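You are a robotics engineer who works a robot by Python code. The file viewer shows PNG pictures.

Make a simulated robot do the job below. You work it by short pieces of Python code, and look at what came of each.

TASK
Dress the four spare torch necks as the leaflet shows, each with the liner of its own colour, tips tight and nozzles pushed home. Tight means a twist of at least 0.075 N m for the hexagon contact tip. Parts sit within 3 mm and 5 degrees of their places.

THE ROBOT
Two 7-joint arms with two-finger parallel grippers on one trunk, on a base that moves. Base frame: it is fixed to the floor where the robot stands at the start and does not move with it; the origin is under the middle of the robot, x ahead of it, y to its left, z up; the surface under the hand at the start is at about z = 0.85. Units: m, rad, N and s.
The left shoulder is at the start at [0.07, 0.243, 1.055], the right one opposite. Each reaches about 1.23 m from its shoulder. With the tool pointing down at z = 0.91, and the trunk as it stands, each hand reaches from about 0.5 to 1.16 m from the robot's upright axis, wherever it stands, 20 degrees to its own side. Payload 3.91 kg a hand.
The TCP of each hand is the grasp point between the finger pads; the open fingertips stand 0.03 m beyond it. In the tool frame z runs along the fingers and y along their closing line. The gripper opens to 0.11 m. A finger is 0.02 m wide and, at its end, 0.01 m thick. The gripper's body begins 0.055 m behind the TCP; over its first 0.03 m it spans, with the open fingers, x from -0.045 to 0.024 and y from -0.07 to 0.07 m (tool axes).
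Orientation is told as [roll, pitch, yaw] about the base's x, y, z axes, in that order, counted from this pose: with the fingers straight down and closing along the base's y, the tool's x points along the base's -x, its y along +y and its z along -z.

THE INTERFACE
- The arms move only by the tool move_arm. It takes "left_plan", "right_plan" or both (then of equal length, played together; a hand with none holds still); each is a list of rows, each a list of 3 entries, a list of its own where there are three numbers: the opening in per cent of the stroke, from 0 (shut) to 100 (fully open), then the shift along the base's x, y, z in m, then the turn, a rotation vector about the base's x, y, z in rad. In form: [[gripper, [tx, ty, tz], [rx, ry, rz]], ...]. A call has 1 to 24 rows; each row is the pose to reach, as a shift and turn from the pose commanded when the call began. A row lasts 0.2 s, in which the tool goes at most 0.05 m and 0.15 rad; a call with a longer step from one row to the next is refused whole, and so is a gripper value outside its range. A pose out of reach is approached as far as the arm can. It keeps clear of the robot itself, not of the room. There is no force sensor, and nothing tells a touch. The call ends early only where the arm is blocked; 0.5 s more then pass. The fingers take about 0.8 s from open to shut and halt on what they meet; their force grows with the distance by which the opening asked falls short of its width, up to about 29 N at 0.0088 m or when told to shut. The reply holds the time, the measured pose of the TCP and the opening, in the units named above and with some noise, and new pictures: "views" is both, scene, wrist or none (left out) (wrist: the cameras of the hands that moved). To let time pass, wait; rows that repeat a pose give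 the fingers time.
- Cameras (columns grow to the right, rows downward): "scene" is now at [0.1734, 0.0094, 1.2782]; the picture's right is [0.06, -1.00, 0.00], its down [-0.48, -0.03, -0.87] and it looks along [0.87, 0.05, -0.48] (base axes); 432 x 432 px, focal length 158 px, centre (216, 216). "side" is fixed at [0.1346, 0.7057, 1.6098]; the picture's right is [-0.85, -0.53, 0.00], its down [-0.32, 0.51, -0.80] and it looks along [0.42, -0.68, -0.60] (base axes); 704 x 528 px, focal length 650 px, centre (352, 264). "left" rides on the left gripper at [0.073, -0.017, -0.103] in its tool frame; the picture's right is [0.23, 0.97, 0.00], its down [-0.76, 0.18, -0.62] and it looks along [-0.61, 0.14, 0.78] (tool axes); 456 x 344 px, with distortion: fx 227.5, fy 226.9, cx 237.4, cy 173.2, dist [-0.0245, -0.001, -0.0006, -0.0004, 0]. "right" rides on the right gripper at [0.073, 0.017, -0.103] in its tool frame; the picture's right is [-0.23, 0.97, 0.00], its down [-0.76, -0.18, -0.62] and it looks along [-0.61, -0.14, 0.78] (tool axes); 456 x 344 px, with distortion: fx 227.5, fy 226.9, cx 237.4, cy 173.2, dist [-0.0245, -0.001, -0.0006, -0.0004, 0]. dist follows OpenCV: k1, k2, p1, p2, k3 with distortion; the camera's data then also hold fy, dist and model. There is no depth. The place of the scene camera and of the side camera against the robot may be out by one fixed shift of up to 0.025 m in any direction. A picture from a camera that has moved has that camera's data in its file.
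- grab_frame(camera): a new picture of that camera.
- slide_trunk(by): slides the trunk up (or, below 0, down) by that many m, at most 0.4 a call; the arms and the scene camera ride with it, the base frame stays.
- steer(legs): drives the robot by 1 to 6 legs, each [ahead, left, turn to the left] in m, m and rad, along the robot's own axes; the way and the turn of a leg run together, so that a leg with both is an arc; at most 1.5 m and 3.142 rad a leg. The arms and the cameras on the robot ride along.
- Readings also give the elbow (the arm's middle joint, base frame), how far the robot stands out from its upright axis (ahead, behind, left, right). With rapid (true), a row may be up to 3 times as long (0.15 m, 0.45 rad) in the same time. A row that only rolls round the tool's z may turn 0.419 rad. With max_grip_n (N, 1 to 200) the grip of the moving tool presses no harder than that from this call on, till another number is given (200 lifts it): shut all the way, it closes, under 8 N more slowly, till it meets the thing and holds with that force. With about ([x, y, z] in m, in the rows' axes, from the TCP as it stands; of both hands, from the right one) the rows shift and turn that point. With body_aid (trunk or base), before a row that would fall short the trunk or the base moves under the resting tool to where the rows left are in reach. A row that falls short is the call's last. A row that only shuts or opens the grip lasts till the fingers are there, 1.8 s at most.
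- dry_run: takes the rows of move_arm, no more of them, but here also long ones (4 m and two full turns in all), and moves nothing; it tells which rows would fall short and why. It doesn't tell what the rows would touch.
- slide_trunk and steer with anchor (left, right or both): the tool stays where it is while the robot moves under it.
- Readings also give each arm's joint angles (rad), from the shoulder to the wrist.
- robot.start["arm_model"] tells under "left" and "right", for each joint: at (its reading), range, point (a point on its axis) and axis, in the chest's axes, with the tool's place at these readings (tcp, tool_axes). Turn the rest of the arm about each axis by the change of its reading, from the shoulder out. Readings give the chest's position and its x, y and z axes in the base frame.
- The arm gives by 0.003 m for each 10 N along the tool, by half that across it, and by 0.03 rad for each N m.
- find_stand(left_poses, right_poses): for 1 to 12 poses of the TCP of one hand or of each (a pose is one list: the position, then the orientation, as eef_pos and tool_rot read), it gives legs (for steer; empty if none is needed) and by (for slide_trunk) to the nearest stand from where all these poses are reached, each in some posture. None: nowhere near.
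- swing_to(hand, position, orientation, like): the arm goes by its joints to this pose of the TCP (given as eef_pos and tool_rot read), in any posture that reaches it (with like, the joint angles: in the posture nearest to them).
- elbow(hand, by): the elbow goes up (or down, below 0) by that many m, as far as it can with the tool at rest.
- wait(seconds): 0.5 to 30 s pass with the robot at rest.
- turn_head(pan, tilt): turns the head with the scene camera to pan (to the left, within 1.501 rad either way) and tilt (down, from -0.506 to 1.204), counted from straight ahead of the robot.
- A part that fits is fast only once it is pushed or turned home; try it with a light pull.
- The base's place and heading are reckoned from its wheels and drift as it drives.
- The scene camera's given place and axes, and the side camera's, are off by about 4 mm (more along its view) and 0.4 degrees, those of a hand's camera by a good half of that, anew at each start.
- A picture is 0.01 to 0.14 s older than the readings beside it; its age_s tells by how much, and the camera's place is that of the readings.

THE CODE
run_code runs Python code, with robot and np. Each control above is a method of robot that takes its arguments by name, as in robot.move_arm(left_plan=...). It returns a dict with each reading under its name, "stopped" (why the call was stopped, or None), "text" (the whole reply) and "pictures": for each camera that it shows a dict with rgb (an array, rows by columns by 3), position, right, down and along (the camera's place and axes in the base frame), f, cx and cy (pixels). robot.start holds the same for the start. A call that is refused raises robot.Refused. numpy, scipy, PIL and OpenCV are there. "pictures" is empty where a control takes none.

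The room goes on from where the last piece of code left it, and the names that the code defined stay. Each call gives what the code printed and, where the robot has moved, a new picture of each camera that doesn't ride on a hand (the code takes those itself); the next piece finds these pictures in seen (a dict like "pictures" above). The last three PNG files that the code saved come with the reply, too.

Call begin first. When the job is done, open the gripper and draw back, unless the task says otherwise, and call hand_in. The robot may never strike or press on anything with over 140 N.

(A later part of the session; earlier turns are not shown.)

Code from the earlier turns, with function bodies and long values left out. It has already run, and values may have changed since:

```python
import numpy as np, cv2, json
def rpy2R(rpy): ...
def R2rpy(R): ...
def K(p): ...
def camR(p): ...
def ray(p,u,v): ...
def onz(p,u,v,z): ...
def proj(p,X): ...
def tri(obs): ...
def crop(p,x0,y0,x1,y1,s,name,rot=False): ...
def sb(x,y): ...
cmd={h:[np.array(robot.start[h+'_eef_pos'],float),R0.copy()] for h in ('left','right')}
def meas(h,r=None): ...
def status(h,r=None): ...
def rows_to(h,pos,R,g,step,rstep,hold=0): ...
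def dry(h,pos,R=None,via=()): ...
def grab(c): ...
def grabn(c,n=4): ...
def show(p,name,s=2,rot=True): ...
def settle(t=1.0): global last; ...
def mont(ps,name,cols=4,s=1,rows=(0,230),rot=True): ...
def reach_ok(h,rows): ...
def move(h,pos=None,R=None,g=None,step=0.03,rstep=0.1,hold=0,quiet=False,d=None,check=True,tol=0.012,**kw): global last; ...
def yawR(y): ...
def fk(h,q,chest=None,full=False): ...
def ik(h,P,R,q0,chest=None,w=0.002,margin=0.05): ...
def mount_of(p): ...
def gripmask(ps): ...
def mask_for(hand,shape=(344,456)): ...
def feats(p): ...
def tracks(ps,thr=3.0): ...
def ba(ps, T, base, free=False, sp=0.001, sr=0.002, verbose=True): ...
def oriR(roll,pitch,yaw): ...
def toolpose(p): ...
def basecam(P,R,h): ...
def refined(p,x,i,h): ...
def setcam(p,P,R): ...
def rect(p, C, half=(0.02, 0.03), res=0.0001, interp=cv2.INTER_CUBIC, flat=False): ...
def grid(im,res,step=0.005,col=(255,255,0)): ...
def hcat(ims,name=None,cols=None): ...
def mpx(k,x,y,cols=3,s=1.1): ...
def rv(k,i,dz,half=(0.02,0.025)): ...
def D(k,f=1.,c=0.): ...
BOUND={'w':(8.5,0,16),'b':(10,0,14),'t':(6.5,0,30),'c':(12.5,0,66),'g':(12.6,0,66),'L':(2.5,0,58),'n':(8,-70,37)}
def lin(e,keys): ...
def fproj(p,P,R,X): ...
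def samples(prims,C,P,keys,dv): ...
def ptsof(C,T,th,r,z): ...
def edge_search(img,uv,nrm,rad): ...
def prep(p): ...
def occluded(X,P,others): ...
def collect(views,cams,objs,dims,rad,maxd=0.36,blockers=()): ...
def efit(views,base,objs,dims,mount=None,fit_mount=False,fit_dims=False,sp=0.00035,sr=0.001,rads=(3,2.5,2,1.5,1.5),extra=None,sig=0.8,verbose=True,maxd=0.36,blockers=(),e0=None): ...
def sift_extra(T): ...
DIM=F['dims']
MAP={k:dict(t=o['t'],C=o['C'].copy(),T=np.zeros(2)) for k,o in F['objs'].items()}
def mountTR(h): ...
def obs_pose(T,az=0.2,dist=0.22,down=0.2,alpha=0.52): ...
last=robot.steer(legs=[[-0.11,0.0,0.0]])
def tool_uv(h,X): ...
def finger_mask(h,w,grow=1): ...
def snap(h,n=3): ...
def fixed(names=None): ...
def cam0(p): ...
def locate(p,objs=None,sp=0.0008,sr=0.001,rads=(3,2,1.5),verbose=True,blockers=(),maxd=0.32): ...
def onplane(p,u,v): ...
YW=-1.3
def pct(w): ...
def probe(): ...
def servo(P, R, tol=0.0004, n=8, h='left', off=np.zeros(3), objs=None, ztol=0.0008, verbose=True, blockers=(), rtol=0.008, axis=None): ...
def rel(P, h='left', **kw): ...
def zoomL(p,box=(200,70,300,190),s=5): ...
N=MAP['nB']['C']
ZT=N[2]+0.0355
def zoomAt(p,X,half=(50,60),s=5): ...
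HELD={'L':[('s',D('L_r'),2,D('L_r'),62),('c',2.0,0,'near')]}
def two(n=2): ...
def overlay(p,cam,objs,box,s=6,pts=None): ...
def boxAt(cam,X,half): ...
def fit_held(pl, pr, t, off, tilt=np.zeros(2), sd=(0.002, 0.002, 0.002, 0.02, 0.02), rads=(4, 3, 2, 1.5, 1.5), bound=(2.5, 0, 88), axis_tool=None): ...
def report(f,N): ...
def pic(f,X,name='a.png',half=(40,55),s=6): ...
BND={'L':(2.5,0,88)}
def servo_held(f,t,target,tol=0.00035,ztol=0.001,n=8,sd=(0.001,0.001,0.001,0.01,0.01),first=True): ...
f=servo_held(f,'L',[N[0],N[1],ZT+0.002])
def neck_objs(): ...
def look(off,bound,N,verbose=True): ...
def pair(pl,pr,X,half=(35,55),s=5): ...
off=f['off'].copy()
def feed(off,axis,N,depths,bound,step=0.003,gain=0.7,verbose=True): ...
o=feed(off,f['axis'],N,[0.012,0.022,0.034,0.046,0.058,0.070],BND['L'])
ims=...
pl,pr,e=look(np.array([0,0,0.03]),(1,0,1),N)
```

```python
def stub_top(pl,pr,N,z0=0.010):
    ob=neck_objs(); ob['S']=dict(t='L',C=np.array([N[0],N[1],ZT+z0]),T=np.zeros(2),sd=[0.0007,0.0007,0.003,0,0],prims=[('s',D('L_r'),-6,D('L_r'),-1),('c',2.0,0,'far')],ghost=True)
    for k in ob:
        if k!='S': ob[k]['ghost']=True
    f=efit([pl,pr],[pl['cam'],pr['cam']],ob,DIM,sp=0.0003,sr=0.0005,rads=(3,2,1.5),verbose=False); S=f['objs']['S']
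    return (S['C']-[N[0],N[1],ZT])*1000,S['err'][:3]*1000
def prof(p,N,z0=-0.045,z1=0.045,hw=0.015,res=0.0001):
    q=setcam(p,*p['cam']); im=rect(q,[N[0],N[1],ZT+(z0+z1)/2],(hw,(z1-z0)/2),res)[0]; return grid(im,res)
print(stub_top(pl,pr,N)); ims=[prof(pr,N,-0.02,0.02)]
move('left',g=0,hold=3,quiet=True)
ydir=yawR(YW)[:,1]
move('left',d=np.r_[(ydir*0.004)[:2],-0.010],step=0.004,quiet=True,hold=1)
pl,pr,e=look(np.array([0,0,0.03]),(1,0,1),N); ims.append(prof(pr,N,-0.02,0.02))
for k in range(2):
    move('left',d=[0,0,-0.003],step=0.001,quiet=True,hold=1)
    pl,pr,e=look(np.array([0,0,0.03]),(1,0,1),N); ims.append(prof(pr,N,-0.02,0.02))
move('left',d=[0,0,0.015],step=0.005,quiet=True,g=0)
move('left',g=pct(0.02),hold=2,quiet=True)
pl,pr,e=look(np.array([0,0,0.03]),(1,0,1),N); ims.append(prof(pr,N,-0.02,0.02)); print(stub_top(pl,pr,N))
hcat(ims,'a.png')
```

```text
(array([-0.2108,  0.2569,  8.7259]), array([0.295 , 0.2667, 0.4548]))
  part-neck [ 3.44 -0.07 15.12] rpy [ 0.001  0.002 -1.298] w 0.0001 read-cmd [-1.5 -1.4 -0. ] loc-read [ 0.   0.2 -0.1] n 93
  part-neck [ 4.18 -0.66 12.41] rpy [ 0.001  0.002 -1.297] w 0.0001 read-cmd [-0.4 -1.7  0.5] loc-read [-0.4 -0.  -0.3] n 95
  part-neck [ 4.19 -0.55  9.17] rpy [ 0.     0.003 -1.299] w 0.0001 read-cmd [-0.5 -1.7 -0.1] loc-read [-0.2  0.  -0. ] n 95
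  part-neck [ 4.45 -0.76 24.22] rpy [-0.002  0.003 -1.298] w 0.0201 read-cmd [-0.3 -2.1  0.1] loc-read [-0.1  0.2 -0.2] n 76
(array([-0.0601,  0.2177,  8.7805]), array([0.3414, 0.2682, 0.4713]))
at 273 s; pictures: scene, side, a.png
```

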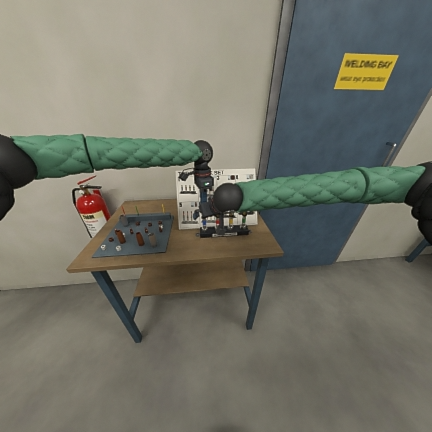

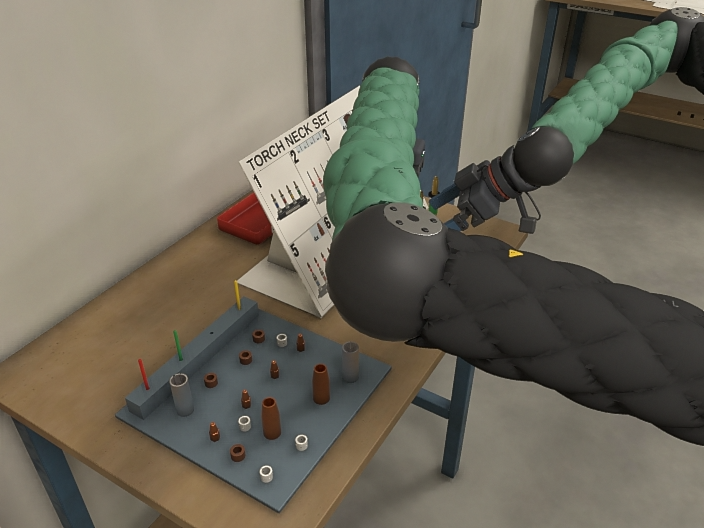

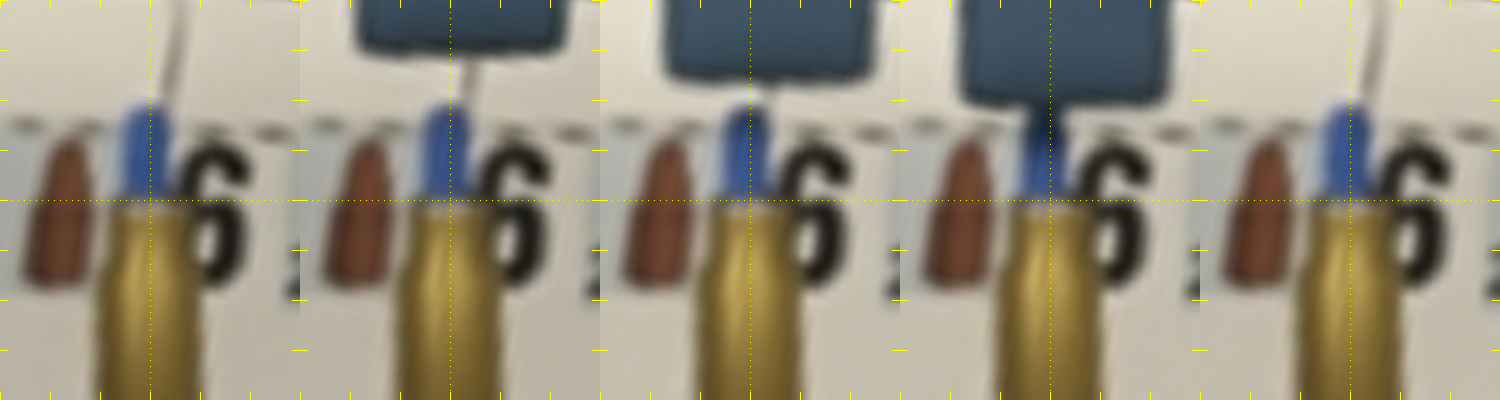

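```python
ims=[]
move('left',g=0,hold=3,quiet=True)
move('left',d=[0,0,-0.012],step=0.004,quiet=True,hold=1)
pl,pr,e=look(np.array([0,0,0.03]),(1,0,1),N); ims.append(prof(pr,N,-0.02,0.02))
for k in range(3):
    move('left',d=[0,0,-0.002],step=0.001,quiet=True,hold=1)
    pl,pr,e=look(np.array([0,0,0.03]),(1,0,1),N); ims.append(prof(pr,N,-0.02,0.02))
move('left',d=[0,0,0.018],step=0.005,quiet=True,g=0)
move('left',g=pct(0.02),hold=2,quiet=True)
pl,pr,e=look(np.array([0,0,0.03]),(1,0,1),N); ims.append(prof(pr,N,-0.02,0.02)); print(stub_top(pl,pr,N))
hcat(ims,'a.png')
```

```text
part-neck [ 2.87 -0.81 12.46] rpy [ 0.002 -0.001 -1.299] w 0.0 read-cmd [-2.1 -2.4  0.6] loc-read [ 0.   0.6 -0.4] n 87
  part-neck [ 3.  -0.1 10.3] rpy [ 0.001 -0.002 -1.298] w 0.0 read-cmd [-1.  -0.7  0.3] loc-read [-1.  -0.3 -0.2] n 92
  part-neck [ 3.36  0.24 10.1 ] rpy [ 0.002 -0.002 -1.298] w 0.0 read-cmd [-1.8 -0.6  2. ] loc-read [ 0.2 -0.2 -0.1] n 92
  part-neck [ 3.78 -0.63  9.61] rpy [ 0.     0.    -1.299] w 0.0 read-cmd [-1.4 -1.8  3.5] loc-read [ 0.3  0.2 -0.1] n 97
  part-neck [ 3.61  0.29 24.61] rpy [ 0.     0.    -1.298] w 0.0201 read-cmd [-1.  -0.4  0.4] loc-read [-0.3 -0.3  0. ] n 79
(array([0.0289, 0.2543, 8.624 ]), array([0.2804, 0.262 , 0.4716]))
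at 284 s; pictures: scene, side, a.png
```

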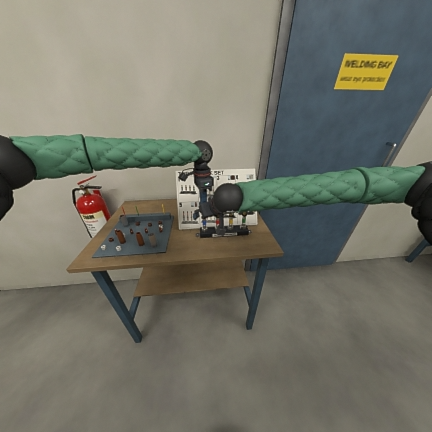

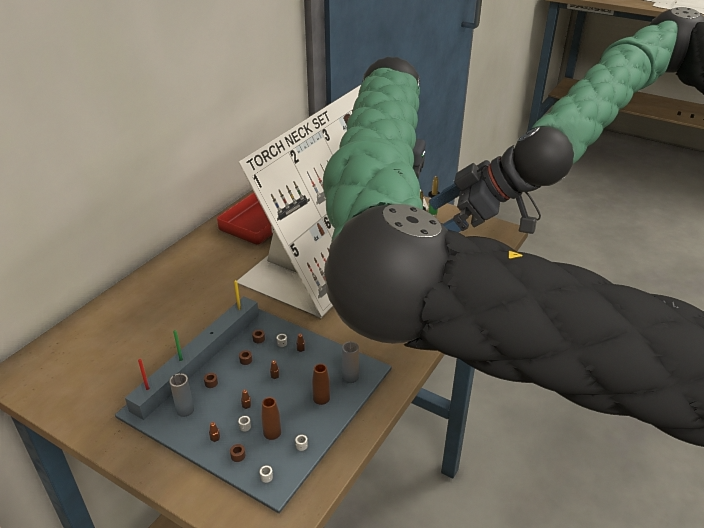

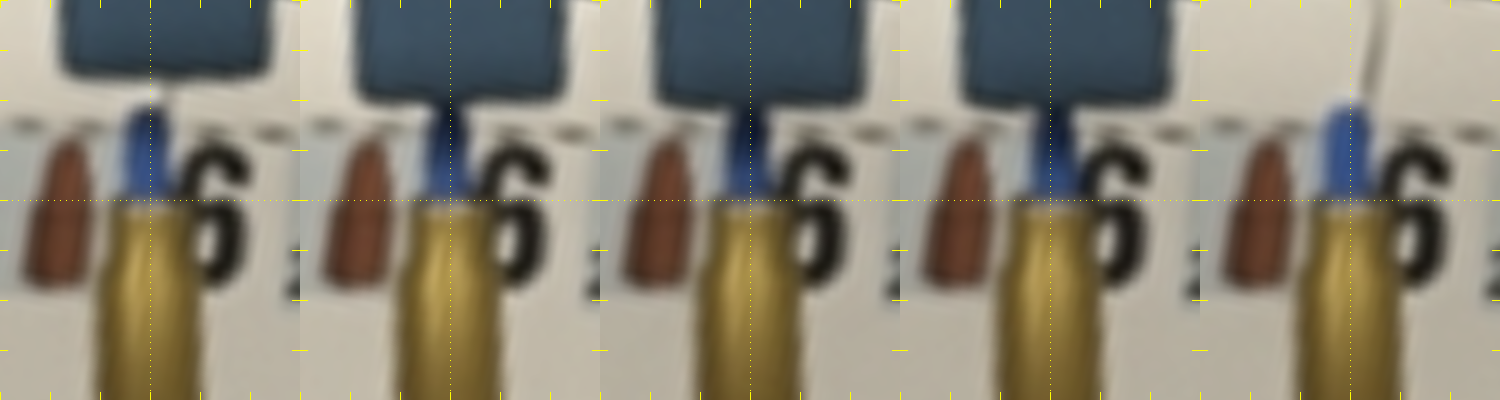

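```python
from scipy.spatial import cKDTree
def boxpts(x0,x1,y0,y1,z0,z1,s=0.006):
    g=np.meshgrid(*[np.linspace(a,b,max(2,int((b-a)/s)+1)) for a,b in((x0,x1),(y0,y1),(z0,z1))]); return np.stack([a.ravel() for a in g],1)
def handpts(h,w):
    cy=0.017 if h=='right' else -0.017
    B=[boxpts(-0.045,0.024,-0.07,0.07,-0.085,-0.055),boxpts(-0.05,0.04,-0.06,0.06,-0.14,-0.085,0.01),boxpts(0.05,0.11,cy-0.025,cy+0.025,-0.15,-0.09,0.01),boxpts(-0.055,0.055,-0.055,0.055,-0.25,-0.14,0.012)]
    for s in(-1,1):
        a,b=sorted((s*w/2,s*(w/2+0.011))); B.append(boxpts(-0.01,0.01,a,b,0.005,0.03,0.004))
        a,b=sorted((s*w/2,s*(w/2+0.02))); B.append(boxpts(-0.011,0.011,a,b,-0.055,0.005,0.005))
    return np.vstack(B)
def handgap(PL,RL,wl,PR=None,RR=None):
    PR=cmd['right'][0] if PR is None else PR; RR=cmd['right'][1] if RR is None else RR
    return cKDTree(handpts('right',0.11)@RR.T+PR).query(handpts('left',wl)@RL.T+PL)[0].min()
def observe(nk,dist=0.22,dz=0.04,**kw):
    P,R=obs_pose(MAP[nk]['C']+[0,0,dz],dist=dist,**kw); move('right',P,R,step=0.025,quiet=True)
def resync(h='left'):
    pass
def to_tray(P,R,g,zsafe=1.06):
    # from above the necks to above a part, round the leaflet
    p=cmd['left'][0]
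    if p[1]<0.05:
        move('left',[p[0],p[1],max(p[2],zsafe+0.03)],quiet=True)
        move('left',[0.579,0.12,max(p[2],zsafe+0.03)],quiet=True,step=0.04)
    move('left',[P[0],P[1],zsafe],R,g=g,quiet=True,step=0.035)
def pick_liner(k,yaw=YW):
    C=MAP[k]['C']; R=yawR(yaw)
    to_tray(C,R,pct(0.022))
    move('left',[C[0],C[1],0.985],step=0.015,quiet=True)
    servo([C[0],C[1],0.985],R,tol=0.0012,ztol=0.002)
    move('left',d=[0,0,-0.023],step=0.008,quiet=True)
    pa,e=servo([C[0],C[1],0.962],R,tol=0.0006,ztol=0.001)
    move('left',g=0,hold=4,max_grip_n=10,quiet=True); settle(0.5); pb=snap('left',1); print('grip',last['left_gripper_width'])
    if not 0.003<last['left_gripper_width']<0.0055: raise RuntimeError('no liner')
    del MAP[k]
    move('left',d=[0,0,0.04],step=0.004,quiet=True)
    move('left',[C[0],C[1],1.125],step=0.025,quiet=True)
    move('left',[0.579,0.12,1.125],quiet=True)
    return pa,pb
def over_neck_liner(nk):
    N=MAP[nk]['C']
    move('left',[N[0],N[1],1.125],yawR(YW),quiet=True,step=0.035)
    move('left',d=[0,0,-0.012],step=0.006,quiet=True)
    f=fit_held(*two(),'L',np.array([0,0,0.1045]),sd=(0.003,0.003,0.003,0.03,0.03),rads=(5,4,3,2,1.5,1.5)); report(f,N)
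    f=servo_held(f,'L',[N[0],N[1],ZT+0.007],tol=0.0012,ztol=0.002)
    f=servo_held(f,'L',[N[0],N[1],ZT+0.002]); report(f,N)
    return f
move('left',d=[0,0,0.05],quiet=True)
observe('nR')
pick_liner('Lr')
N=MAP['nR']['C']; f=over_neck_liner('nR'); pic(f,[N[0],N[1],1.0],s=5)
```

```text
servo [[1.3, 1.0, -0.5], [0.7, 0.1, 0.3]] rot [ 1.4 -1.8 -0.8] loc-read [0.3 0.6 0.3] n 362 0.11
  servo [[-1.2, 0.1, -0.2], [-1.2, 0.2, -0.2], [-0.4, -0.8, -0.4], [0.5, 0.3, 0.6]] rot [ 1.8 -1.8 -0.8] loc-read [ 0.2 -0.2  0.2] n 384 0.13
grip 0.0038
  part-neck mm [-0.42 -0.36 20.01] tilt [-9.  2.] sd [ 0.33  0.25  0.41 10.04  9.34] off [ -0.29   0.26 103.82] n 85 0.13
  held servo [[0.4, 0.4, -13.0], [1.2, 0.2, -0.3]]
  held servo [[1.2, 0.2, -5.3], [-1.2, 0.2, -0.2], [-0.5, 1.0, 0.9], [-0.4, -0.2, -0.1], [-0.1, -0.3, 0.4]]
  part-neck mm [0.06 0.34 1.61] tilt [-8. -2.] sd [0.3  0.19 1.   7.   4.89] off [ -0.04   0.3  103.35] n 100 0.14
at 321 s; pictures: scene, side, a.png
```

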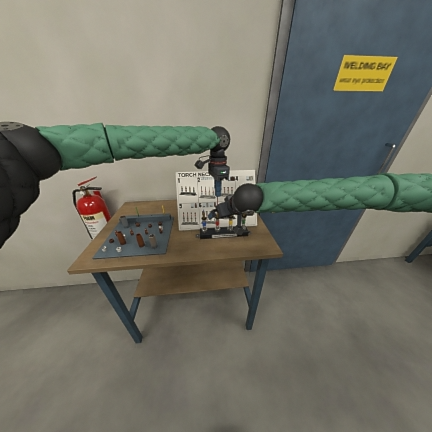

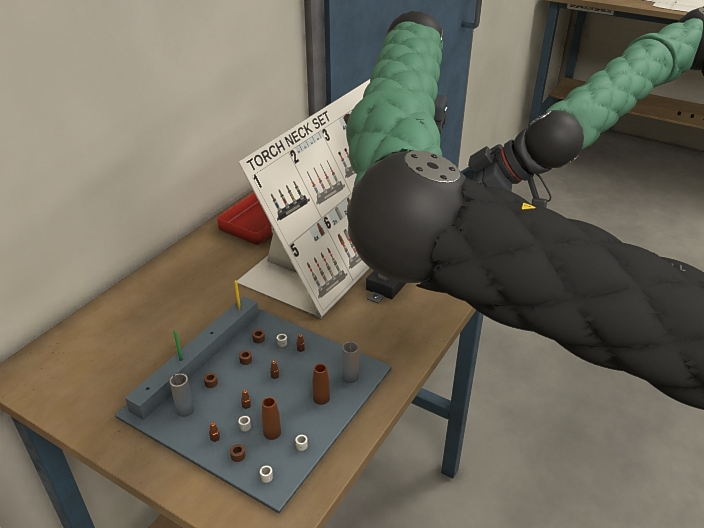

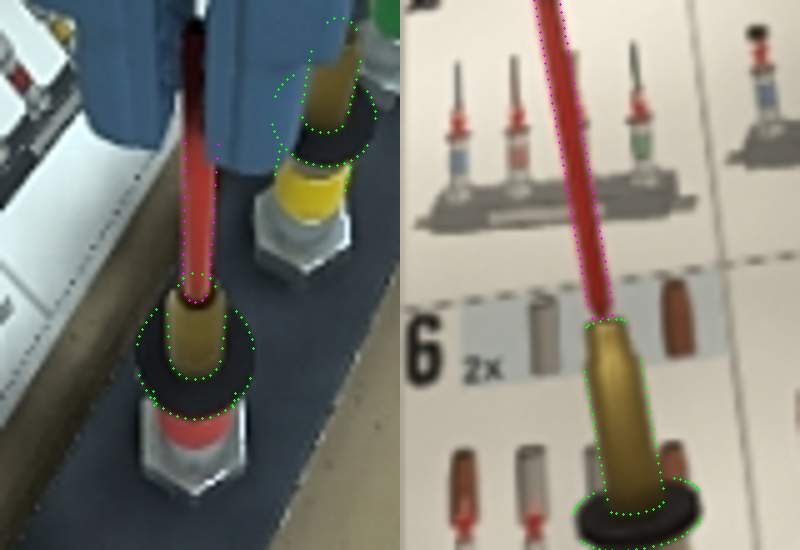

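```python
def feed(off,axis,N,depths,bound,step=0.003,gain=0.7,verbose=False,stopz=0.0025,first_lat=True):
    out=[]; log=[]
    pl,pr,e=look(off,bound,N,False); z0=(pl['loc'][0]-cmd['left'][0])[2]
    for i,dp in enumerate(depths):
        TP,TR_=pl['loc']; dnow=max(0,-e[2]); m=TP+TR_@(off+axis*0.5*(max(dp,0)+dnow)/2)
        lat=np.clip((N-m)[:2]*gain,-0.0015,0.0015)
        if i==0 and not first_lat: lat*=0
        move('left',d=[lat[0],lat[1],-dp-(cmd['left'][0][2]+z0+(TR_@off)[2]-ZT)],step=step if i else 0.0015,quiet=True,hold=1)
        pl,pr,e=look(off,bound,N,verbose); out.append((pl,pr,e)); log.append((e*1000).round(1).tolist())
        if e[2]+dp>stopz:
            print('HELD UP',log); return out,False
    print('  feed',log); return out,True
def finish_liner(f,N,name='a.png'):
    off=f['off'].copy(); dep=off[2]-0.03-0.0035
    o,ok=feed(off,f['axis'],N,[0.006,0.016,0.03,0.045,0.058,dep],BND['L'],first_lat=False)
    ims=pair(*o[0][:2],[N[0],N[1],1.0],s=4)+pair(*o[-1][:2],[N[0],N[1],1.0],s=4)
    if ok:
        move('left',g=pct(0.02),hold=3,quiet=True); move('left',d=[0,0,0.025],step=0.008,quiet=True)
        pl,pr,e=look(np.array([0,0,0.03]),(1,0,1),N,False); print('stub',stub_top(pl,pr,N)); ims+=pair(pl,pr,[N[0],N[1],1.0],s=4)
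    hcat(ims,name); return ok
finish_liner(f,N)
```

```text
feed [[0.1, 0.8, -6.5], [-0.7, 1.0, -17.9], [-1.0, 0.4, -30.2], [0.5, -0.2, -46.4], [0.3, -0.5, -59.0], [0.3, 0.1, -71.3]]
stub (array([-0.1066,  0.2517,  8.6012]), array([0.3307, 0.2513, 0.3933]))
at 336 s; pictures: scene, side, a.png
```

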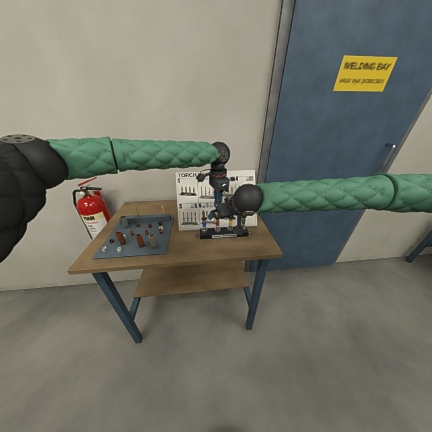

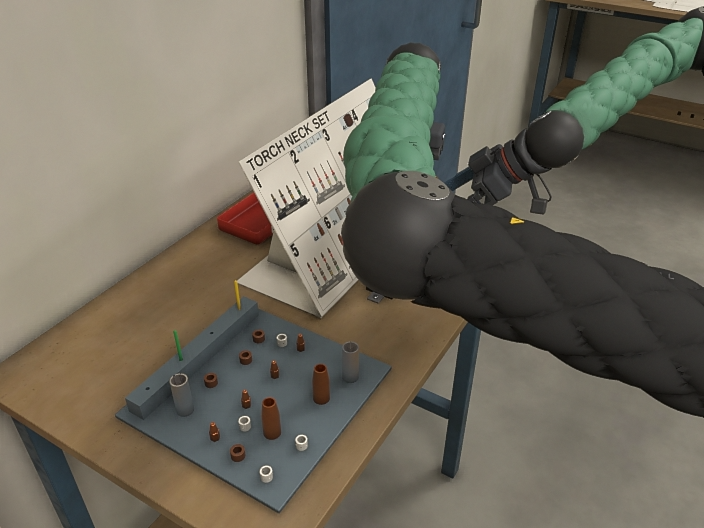

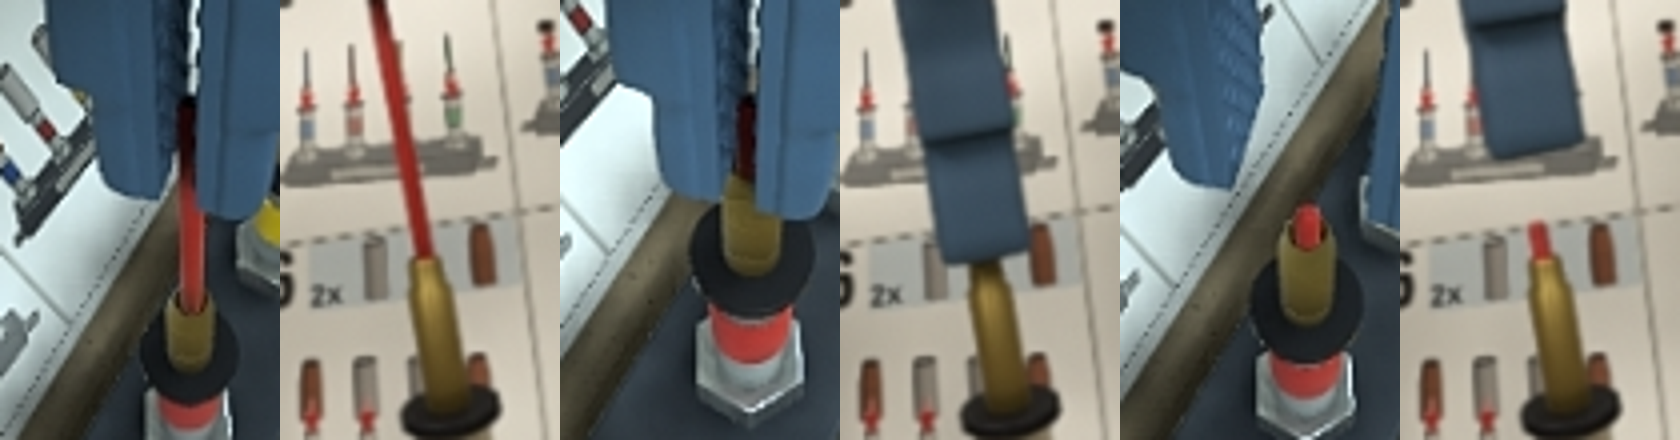

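```python
move('left',d=[0,0,0.04],quiet=True)
observe('nY')
pick_liner('Ly',yaw=-1.57)
N=MAP['nY']['C']; f=over_neck_liner('nY'); pic(f,[N[0],N[1],1.0],s=4)
```

```text
servo [[3.2, 0.9, 1.5], [-0.9, 0.9, -1.1], [-0.2, -0.5, -0.2]] rot [-2.8  3.  -5. ] loc-read [-0.6  0.5 -0.2] n 181 0.16
  servo [[-0.6, -1.2, -0.4], [0.0, -0.4, 0.4]] rot [-3.6  1.5  3.3] loc-read [-0.4 -0.1  0.2] n 205 0.17
grip 0.0041
  part-neck mm [-1.93 -1.8  20.35] tilt [ 5. -9.] sd [0.33 0.23 0.43 9.93 8.44] off [  0.8    0.05 103.65] n 86 0.11
  held servo [[1.9, 1.8, -13.3], [-0.8, -1.3, 1.2], [-0.0, -0.4, 0.7]]
  held servo [[-0.0, -0.4, -4.3], [-0.1, 0.6, 0.4], [0.5, -0.4, -1.0], [0.3, 0.5, 0.0], [-0.2, -0.4, -0.7], [-0.5, 0.5, 0.2], [0.6, -0.7, 0.3], [-0.1, 0.1, 0.2]]
  part-neck mm [ 0.08 -0.09  1.83] tilt [ 12. -11.] sd [0.29 0.19 1.   6.93 4.73] off [  0.85  -0.01 103.8 ] n 99 0.1
at 373 s; pictures: scene, side, a.png
```

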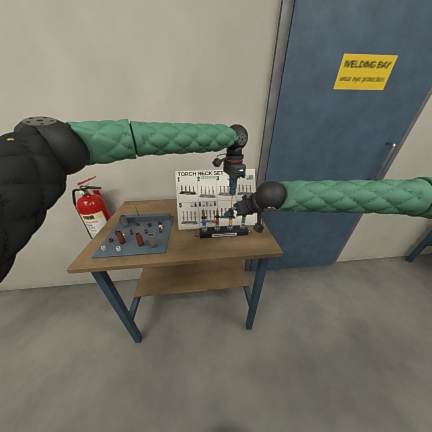

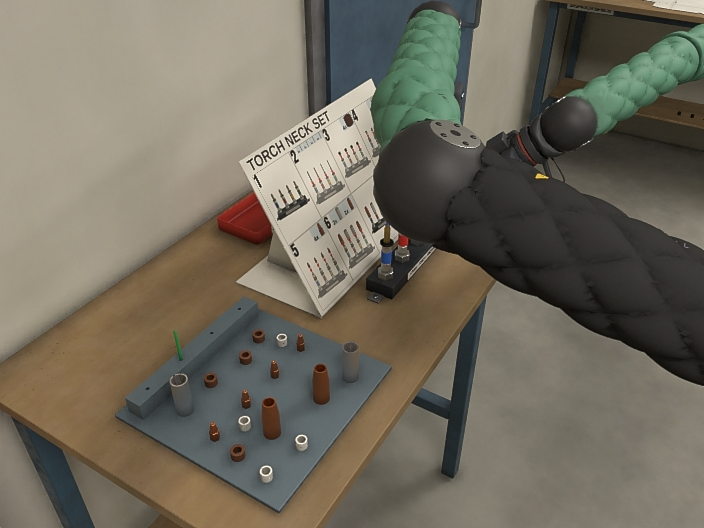

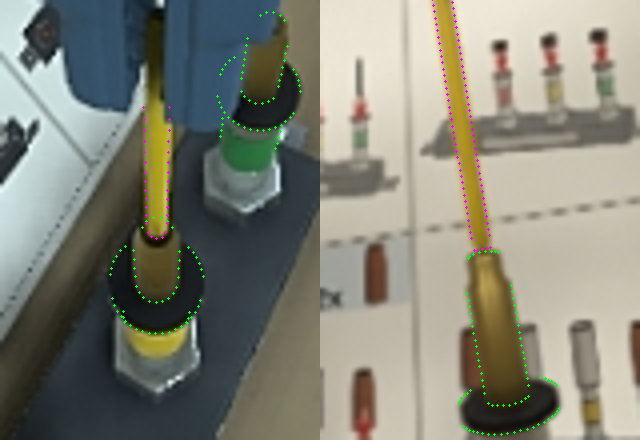

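```python
if finish_liner(f,N,'a.png'):
    move('left',d=[0,0,0.04],quiet=True)
    observe('nG')
    pick_liner('Lg')
    N=MAP['nG']['C']; f=over_neck_liner('nG'); pic(f,[N[0],N[1],1.0],'b.png',s=4)
```

```text
feed [[0.3, 0.5, -7.5], [0.0, -0.4, -17.0], [-0.5, 0.7, -30.4], [-0.5, 0.2, -45.0], [-0.5, 0.2, -58.1], [0.1, 0.4, -70.0]]
stub (array([-0.3102, -0.0383,  8.6608]), array([0.3292, 0.2824, 0.3941]))
  servo [[-1.2, 1.9, -0.2], [0.7, 0.8, -0.7]] rot [-3.8 -2.7  2.4] loc-read [ 0.  -0.5  0.5] n 326 0.13
  servo [[1.5, -0.2, -0.2], [-0.1, 0.6, -0.6]] rot [ 0.8  1.3 -3.6] loc-read [0.2 0.5 0.7] n 356 0.14
grip 0.0037
  part-neck mm [-3.04 -0.12 18.48] tilt [ 5. -1.] sd [ 0.37  0.25  0.44 12.25  8.64] off [  0.57   0.34 103.25] n 85 0.11
  held servo [[3.0, 0.1, -11.5], [0.4, 0.8, -0.1]]
  held servo [[0.4, 0.8, -5.1], [-0.1, 0.1, -1.4], [-0.6, 0.2, -0.5], [-0.7, 0.2, 0.5], [-0.7, -0.2, 0.3], [-0.1, -0.3, -0.2]]
  part-neck mm [0.09 0.26 2.16] tilt [-0. -3.] sd [0.33 0.2  1.   7.91 4.94] off [  0.6   -0.03 103.54] n 98 0.11
at 424 s; pictures: scene, side, a.png, b.png
```

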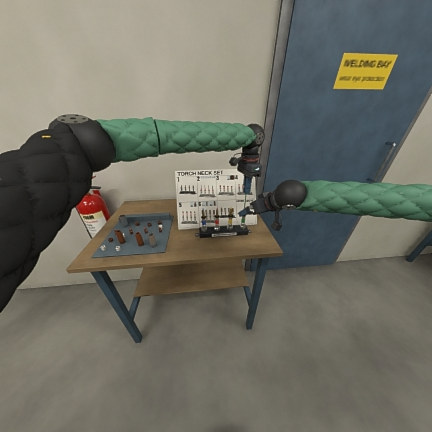

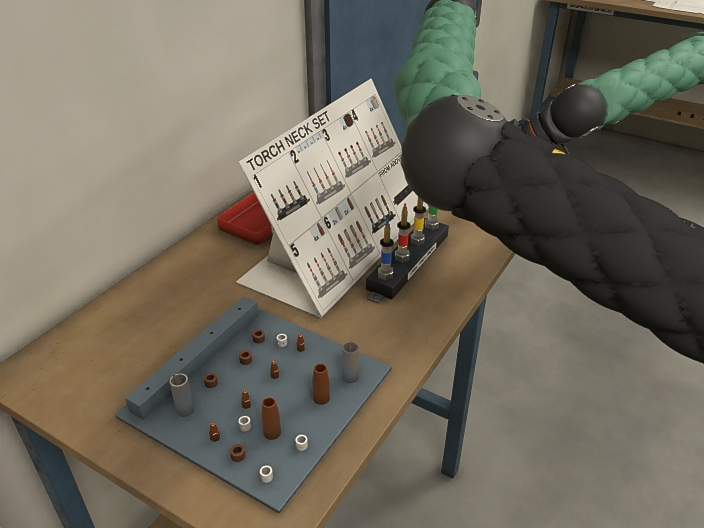

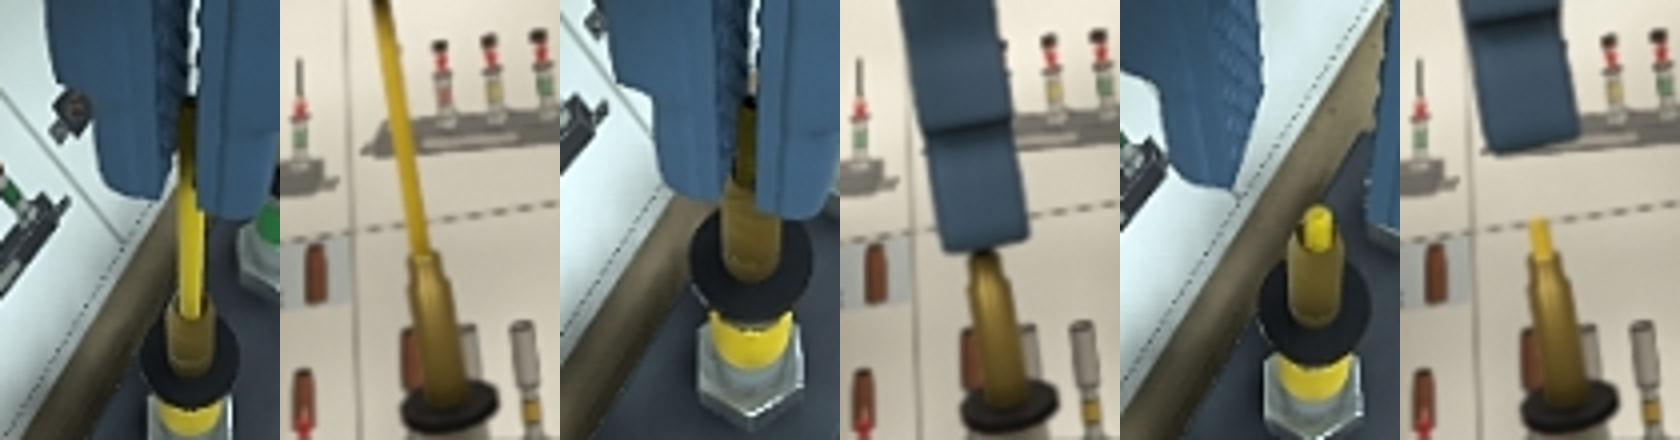

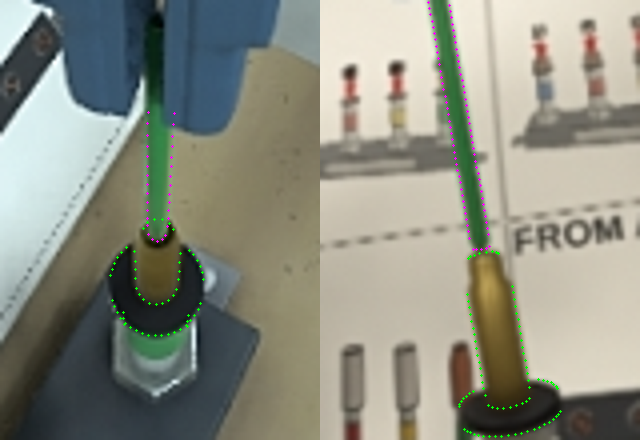

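```python
ok=finish_liner(f,N,'a.png')
ZTRAY=0.8582
def clearance(k,yaw,ztcp,w):
    C=MAP[k]['C']; X=handpts('left',w)@yawR(yaw).T+[C[0],C[1],ztcp]; best=(9,None)
    for j,o in MAP.items():
        if j==k or o['C'][1]<0: continue
        r,z0,z1=BOUND[o['t']]; dr=np.clip(np.hypot(*(X[:,:2]-o['C'][:2]).T)-(r+1)/1000,0,None); dz=np.clip(X[:,2]-(ZTRAY+z1/1000),0,None)
        best=min(best,(np.hypot(dr,dz).min(),j))
    best=min(best,(np.hypot(np.clip(0.724-X[:,0],0,None),np.clip(X[:,2]-0.889,0,None)).min(),'rack'))
    # leaflet and its stand: y<0.02, behind the sheet
    dn=np.clip((X-np.array([0.682,-0.16,0.943]))@np.array([-0.8674,0,0.4977]),0,None)
    best=min(best,(np.sqrt(dn**2+np.clip(X[:,1]-0.022,0,None)**2+np.clip(X[:,2]-1.12,0,None)**2).min(),'leaflet'))
    return best
for k in ('b1','b2','b3','b4'):
    print(k,[(y,round(clearance(k,y,0.8912,0.032)[0]*1000),clearance(k,y,0.8912,0.032)[1]) for y in (0.3,0,-0.3,-0.6,-0.9,-1.3,-1.7,-2.1,-2.5)])
for dist in (0.22,0.24):
    PR,RR=obs_pose(MAP['nB']['C']+[0,0,0.04],dist=dist); print(dist,handgap(MAP['nB']['C']+[0,0,0.033],yawR(YW),0.035,PR,RR))
```

```text
feed [[0.9, 0.2, -6.1], [-0.6, -0.4, -15.6], [0.3, 0.2, -29.5], [-0.2, 0.7, -43.8], [-0.3, -0.4, -59.5], [-0.0, 0.1, -70.9]]
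stub (array([-0.2071,  0.2272,  8.6336]), array([0.3616, 0.2664, 0.3887]))
b1 [(0.3, 11, 'c1'), (0, 8, 'c1'), (-0.3, 10, 'c1'), (-0.6, 8, 'c1'), (-0.9, 13, 'c1'), (-1.3, 4, 't1'), (-1.7, 5, 't1'), (-2.1, 4, 't1'), (-2.5, 13, 'w3')]
b2 [(0.3, 9, 'g2'), (0, 11, 'g2'), (-0.3, 9, 'g2'), (-0.6, 8, 'rack'), (-0.9, 2, 'rack'), (-1.3, 0, 'rack'), (-1.7, 0, 'rack'), (-2.1, 1, 'rack'), (-2.5, 7, 'rack')]
b3 [(0.3, 13, 'b4'), (0, 12, 'b4'), (-0.3, 13, 'b4'), (-0.6, 19, 'b4'), (-0.9, 17, 'rack'), (-1.3, 14, 'rack'), (-1.7, 15, 'rack'), (-2.1, 15, 'rack'), (-2.5, 12, 'b4')]
b4 [(0.3, 13, 'b3'), (0, 12, 'b3'), (-0.3, 13, 'b3'), (-0.6, 6, 'w4'), (-0.9, 2, 'w4'), (-1.3, 1, 'rack'), (-1.7, 2, 'rack'), (-2.1, 2, 'rack'), (-2.5, 9, 'rack')]
0.22 0.013411736803845916
0.24 0.022948992527155137
at 440 s; pictures: scene, side, a.png
```

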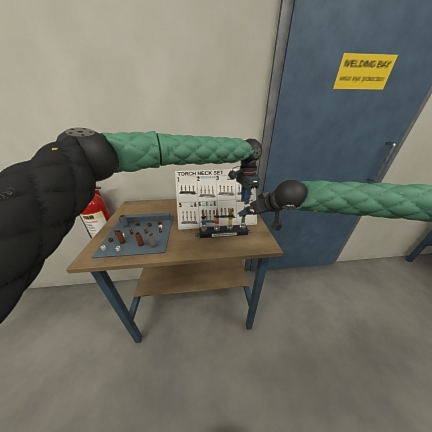

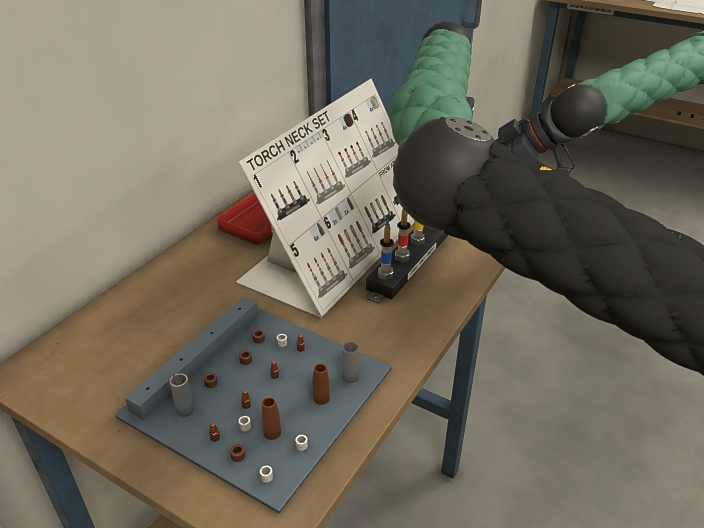

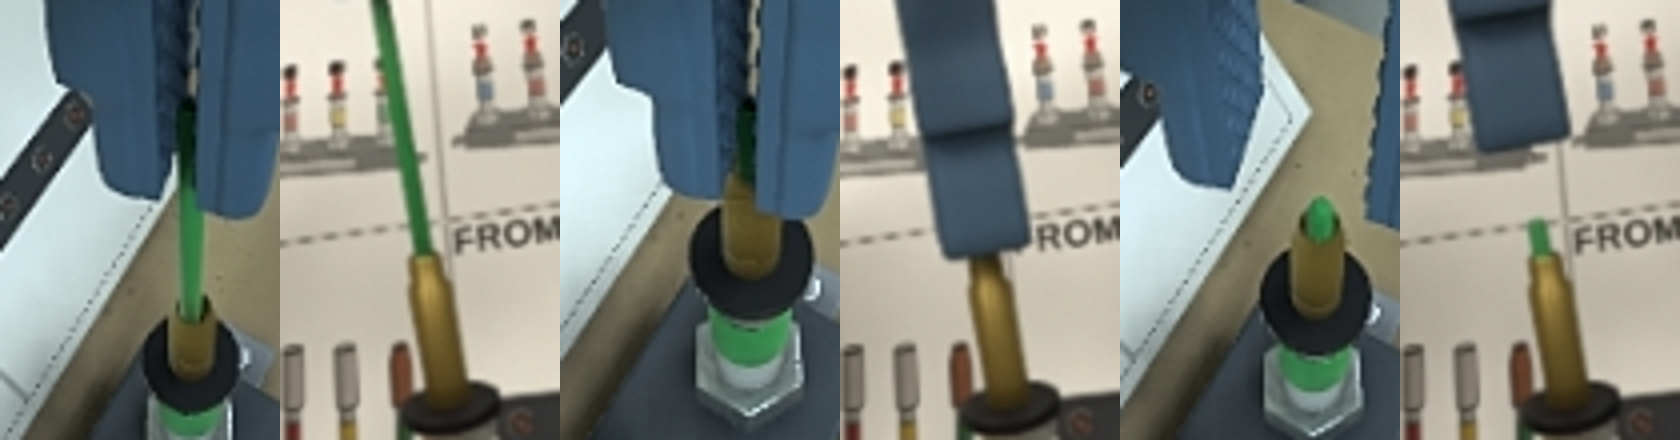

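```python
def pick(k,yaw,ztip,wopen,force,wexp,top):
    C=MAP[k]['C'].copy(); R=yawR(yaw); zg=ZTRAY+ztip+0.03; zh=ZTRAY+top+0.008+0.03
    print(k,'clearance',clearance(k,yaw,zg,wopen))
    to_tray(C,R,pct(wopen))
    move('left',[C[0],C[1],zh+0.02],step=0.02,quiet=True)
    servo([C[0],C[1],zh+0.02],R,tol=0.002,ztol=0.003)
    move('left',d=[0,0,-0.02],step=0.008,quiet=True)
    p,e=servo([C[0],C[1],zh],R,tol=0.001,ztol=0.0015)
    move('left',d=[e[0]*0.5,e[1]*0.5,zg-zh+e[2]+0.0004],step=0.005,quiet=True)
    pa,e=servo([C[0],C[1],zg],R,tol=0.0006,ztol=0.0007)
    o=MAP.pop(k)
    move('left',g=0,hold=4,max_grip_n=force,quiet=True); settle(0.6); pb=snap('left',2); w=last['left_gripper_width']
    TP,TR_=locate(pb,verbose=False); off=TR_.T@(np.r_[C[:2],ZTRAY]-TP); print('grip',w,'off',(off*1000).round(2)); off[1]=0
    if not wexp[0]<w<wexp[1]: MAP[k]=o; raise RuntimeError('bad grip')
    move('left',d=[0,0,0.015],step=0.004,quiet=True); settle(0.4); pc=snap('left',2)
    return off,TR_.T@[0,0,1.],(pa,pb,pc)
def to_neck(nk,off,zbottom,ztravel=1.09,yaw=None):
    N=MAP[nk]['C']; p=cmd['left'][0]; R=yawR(YW if yaw is None else yaw)
    move('left',[p[0],p[1],ztravel],step=0.025,quiet=True)
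    move('left',[0.579,0.12,ztravel],R,quiet=True,step=0.035)
    P=np.array([N[0],N[1],zbottom])-R@off
    move('left',[P[0],P[1],max(ztravel,P[2])],quiet=True,step=0.035)
    move('left',P,step=0.012,quiet=True)
move('left',d=[0,0,0.04],quiet=True)
observe('nG',dist=0.24)
off,ax,ps=pick('b3',-0.7,0.003,0.032,10,(0.017,0.021),0.013)
hcat([zoomL(x,(200,80,300,180),5) for x in ps],'a.png')
```

```text
b3 clearance (np.float64(0.020277548681491342), 'rack')
  servo [[2.0, 5.2, -0.6], [0.3, -1.6, -0.0]] rot [ 4.8  1.9 -1. ] loc-read [0.1 0.1 0.4] n 320 0.13
  servo [[0.4, -4.0, 1.4], [-0.5, 0.0, -0.2]] rot [-4.   1.5 -0.5] loc-read [-0.4  0.2  0.1] n 346 0.15
  servo [[0.1, 0.3, -1.3], [-0.1, 0.5, -0.5]] rot [ 3.1 -0.3 -1.7] loc-read [ 0.6  0.2 -0.2] n 371 0.18
grip 0.0188 off [ 0.41  0.19 33.72]
Traceback (most recent call last):
  File "code43", line 27, in <module>
    off,ax,ps=pick('b3',-0.7,0.003,0.032,10,(0.017,0.021),0.013)
              ~~~~^^^^^^^^^^^^^^^^^^^^^^^^^^^^^^^^^^^^^^^^^^^^^^
  File "code43", line 16, in pick
    move('left',d=[0,0,0.015],step=0.004,quiet=True); settle(0.4); pc=snap('left',2)
                                                      ~~~~~~^^^^^
  File "code7", line 4, in settle
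    last=robot.wait(seconds=t); return last
Refused: 0.4 is not a number from 0.5 to 30
at 460 s; pictures: scene, side
```

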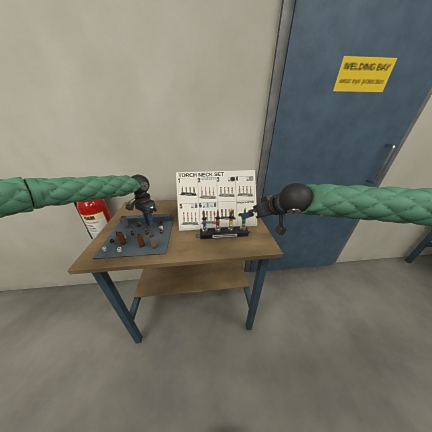

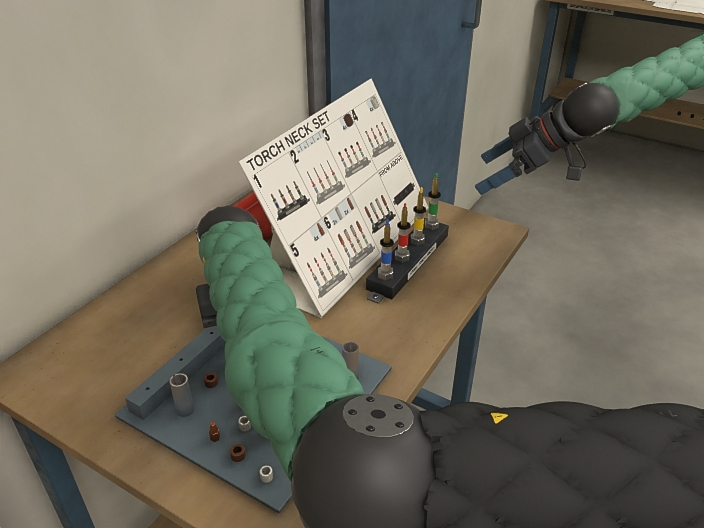

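```python
def settle(t=1.0):
    global last
    last=robot.wait(seconds=max(0.5,t)); return last
off=np.array([0.00041,0,0.03372]); ax=np.array([0,0,-1.])
HELD['b']=[('c',D('b_ri'),D('b_h'),'all'),('c',D('b_ro'),D('b_h'),'far'),('c',D('b_ro'),0,'near'),('s',D('b_ro'),0.3,D('b_ro'),3.5)]
HELD['w']=[('c',D('w_ri'),D('w_h'),'all'),('c',D('w_ro'),D('w_h'),'all'),('c',D('w_ro'),0,'near'),('s',D('w_ro'),0.3,D('w_ro'),3.5)]
BND.update(b=(10,0,13),w=(8.5,0,14),t=(7,0,30),c=(12.6,0,64),g=(12.6,0,64))
def mask_left_in(pr,TP,TR_,w):
    m=finger_mask('right',pr['w']); P,R=pr.get('cam') or cam0(pr)
    for s in(-1,1):
        for (z0,z1,th,xw) in((0.0,0.030,0.011,0.0105),(-0.06,0.008,0.02,0.0115)):
            B=np.array([[x,s*y,z] for x in(-xw,xw) for y in(w/2,w/2+th) for z in(z0,z1)])@TR_.T+TP
            cv2.fillConvexPoly(m,cv2.convexHull((fproj(None,P,R,B)[0]*8).astype(np.int32)),0,shift=3)
    return m
def fit_held(pl,pr,t,off,tilt=np.zeros(2),sd=(0.002,0.002,0.002,0.02,0.02),rads=(4,3,2,1.5,1.5),bound=None,axis_tool=None):
    bound=bound or BND[t]; ob=neck_objs()
    TP,TR_=toolpose(pl); blk=[(TP+TR_@off,bound)]
    TP,TR_=locate(pl,ob,verbose=False,blockers=blk)
    pr['mask']=mask_left_in(pr,TP,TR_,pl['w'])
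    locate(pr,ob,verbose=False,blockers=blk)
    if axis_tool is not None: a=TR_@axis_tool; tilt=a[:2]/a[2]
    ob['H']=dict(t=t,C=TP+TR_@off,T=np.array(tilt,float),sd=list(sd),prims=HELD[t],bound=bound,held=True)
    f=efit([pl,pr],[cam0(pl),cam0(pr)],ob,DIM,sp=0.0008,sr=0.001,rads=rads,verbose=False,maxd=0.34,e0=np.r_[pl['fit']['E'][0],pr['fit']['E'][0]])
    P,R=f['cams'][0]; tt,Q=mountTR('left'); TR_=R@Q.T; TP=P-TR_@tt; H=f['objs']['H']
    f['tool']=(TP,TR_); f['off']=TR_.T@(H['C']-TP); a=np.r_[H['T'],1]; f['axis']=TR_.T@(a/np.linalg.norm(a)); f['H']=H; f['views']=(pl,pr)
    return f
N=MAP['nG']['C']
to_neck('nG',off,ZT+0.022)
for i in range(4): settle(0.7); print(last['left_eef_pos'],last['chest position'])
f=fit_held(*two(),'b',off,axis_tool=ax,sd=(0.001,0.001,0.0007,0.005,0.005),rads=(2.5,2,1.5,1.5)); report(f,N); pic(f,[N[0],N[1],1.005],half=(35,45),s=8)
```

```text
[0.5789, -0.3122, 1.0467] [-0.2254, -0.1067, 1.1469]
[0.5789, -0.3122, 1.0467] [-0.2254, -0.1067, 1.1469]
[0.5789, -0.3122, 1.0467] [-0.2254, -0.1067, 1.1469]
[0.5789, -0.3122, 1.0467] [-0.2254, -0.1067, 1.1469]
  part-neck mm [-0.25 -1.38 23.21] tilt [ 1. -4.] sd [0.21 0.24 0.26 4.92 4.84] off [ 0.93  0.19 33.13] n 81 0.12
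at 472 s; pictures: scene, side, a.png
```

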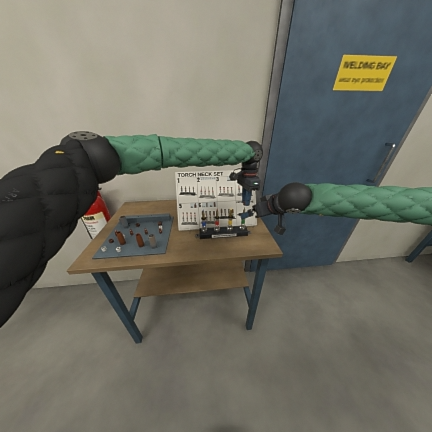

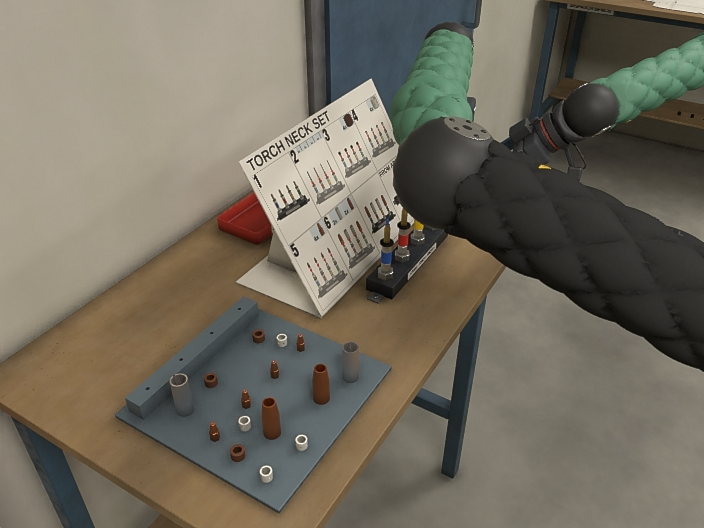

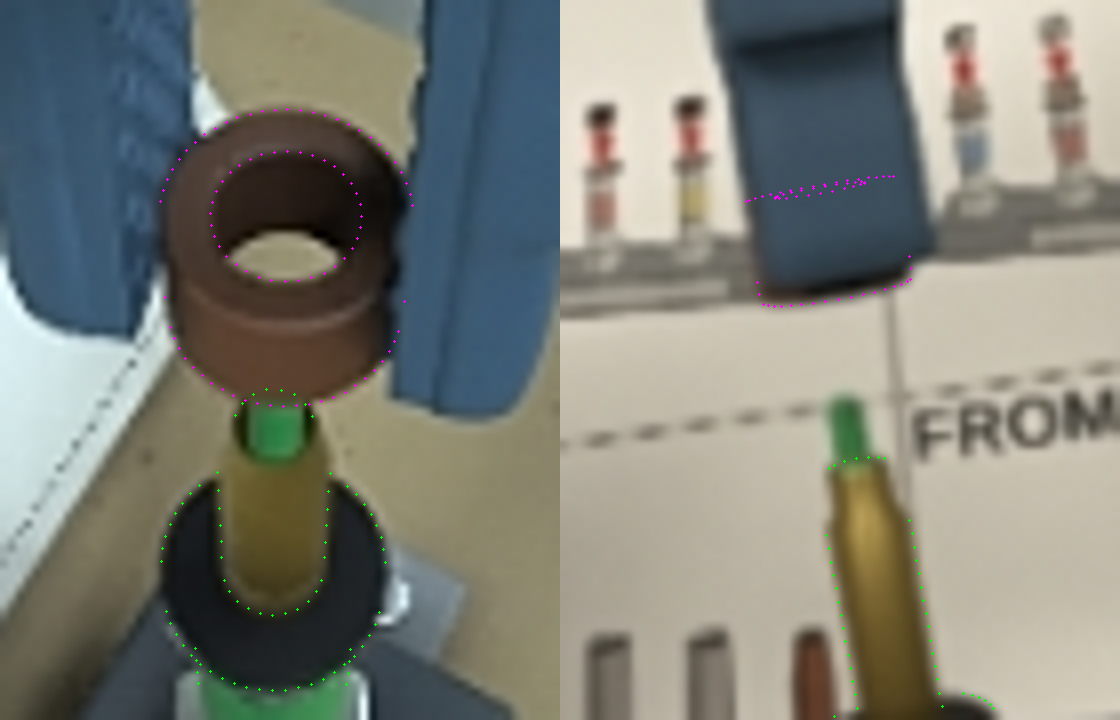

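```python
def look(off,bound,N,verbose=True):
    pl,pr=two(); TP,TR_=toolpose(pl); blk=[(TP+TR_@off,bound)]
    TP,TR_=locate(pl,neck_objs(),verbose=False,blockers=blk,sp=0.0005)
    pr['mask']=mask_left_in(pr,TP,TR_,pl['w'])
    locate(pr,neck_objs(),verbose=False,blockers=blk)
    e=TP+TR_@off-[N[0],N[1],ZT]
    if verbose: print('  part-neck',(e*1000).round(2),'rpy',R2rpy(TR_).round(3),'w',pl['w'],'read-cmd',((toolpose(pl)[0]-cmd['left'][0])*1000).round(1),'loc-read',((TP-toolpose(pl)[0])*1000).round(1),'n',len(pl['fit']['pts'][0]))
    return pl,pr,e
def servo_look(off,t,N,z,tol=0.0005,ztol=0.001,n=6):
    log=[]
    for i in range(n+1):
        pl,pr,e=look(off,BND[t],N,False); e=np.array([0,0,z])-e; log.append((e*1000).round(1).tolist())
        if (np.linalg.norm(e[:2])<tol and abs(e[2])<ztol) or i==n: break
        if np.linalg.norm(e[:2])>0.007: print(log); raise RuntimeError('large')
        g=np.array([1,1,1.])*(0.75 if np.linalg.norm(e[:2])>0.0015 else 0.6); g[2]=1 if abs(e[2])>0.002 else 0.6
        move('left',d=e*g,step=0.003,quiet=True,hold=1)
    print('  servo_look',log); return pl,pr,e
def ring_down(f,t,N,seat):
    off=f['off'].copy(); ax=f['axis']
    servo_look(off,t,N,0.013,tol=0.001,ztol=0.0015)
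    pl,pr,e=servo_look(off,t,N,-0.001,tol=0.0005); ims=pair(pl,pr,[N[0],N[1],0.98],s=4)
    o,ok=feed(off,ax,N,[d for d in (0.010,0.018,0.026) if d<seat-0.005]+[seat-0.0015],BND[t],first_lat=False,step=0.002)
    ims+=pair(*o[0][:2],[N[0],N[1],0.98],s=4)+pair(*o[-1][:2],[N[0],N[1],0.98],s=4)
    return ok,ims
ok,ims=ring_down(f,'b',N,0.0355); hcat(ims,'a.png')
```

```text
servo_look [[0.3, 1.4, -10.3], [0.7, -0.4, -0.3]]
  servo_look [[0.7, -0.4, -14.3], [1.6, 0.1, 0.7], [0.5, 0.2, 0.6], [0.1, 0.2, 0.4]]
  feed [[0.5, 0.2, -11.1], [0.5, 0.1, -18.1], [0.0, 0.5, -26.0], [-0.4, 0.0, -35.1]]
at 488 s; pictures: scene, side, a.png
```

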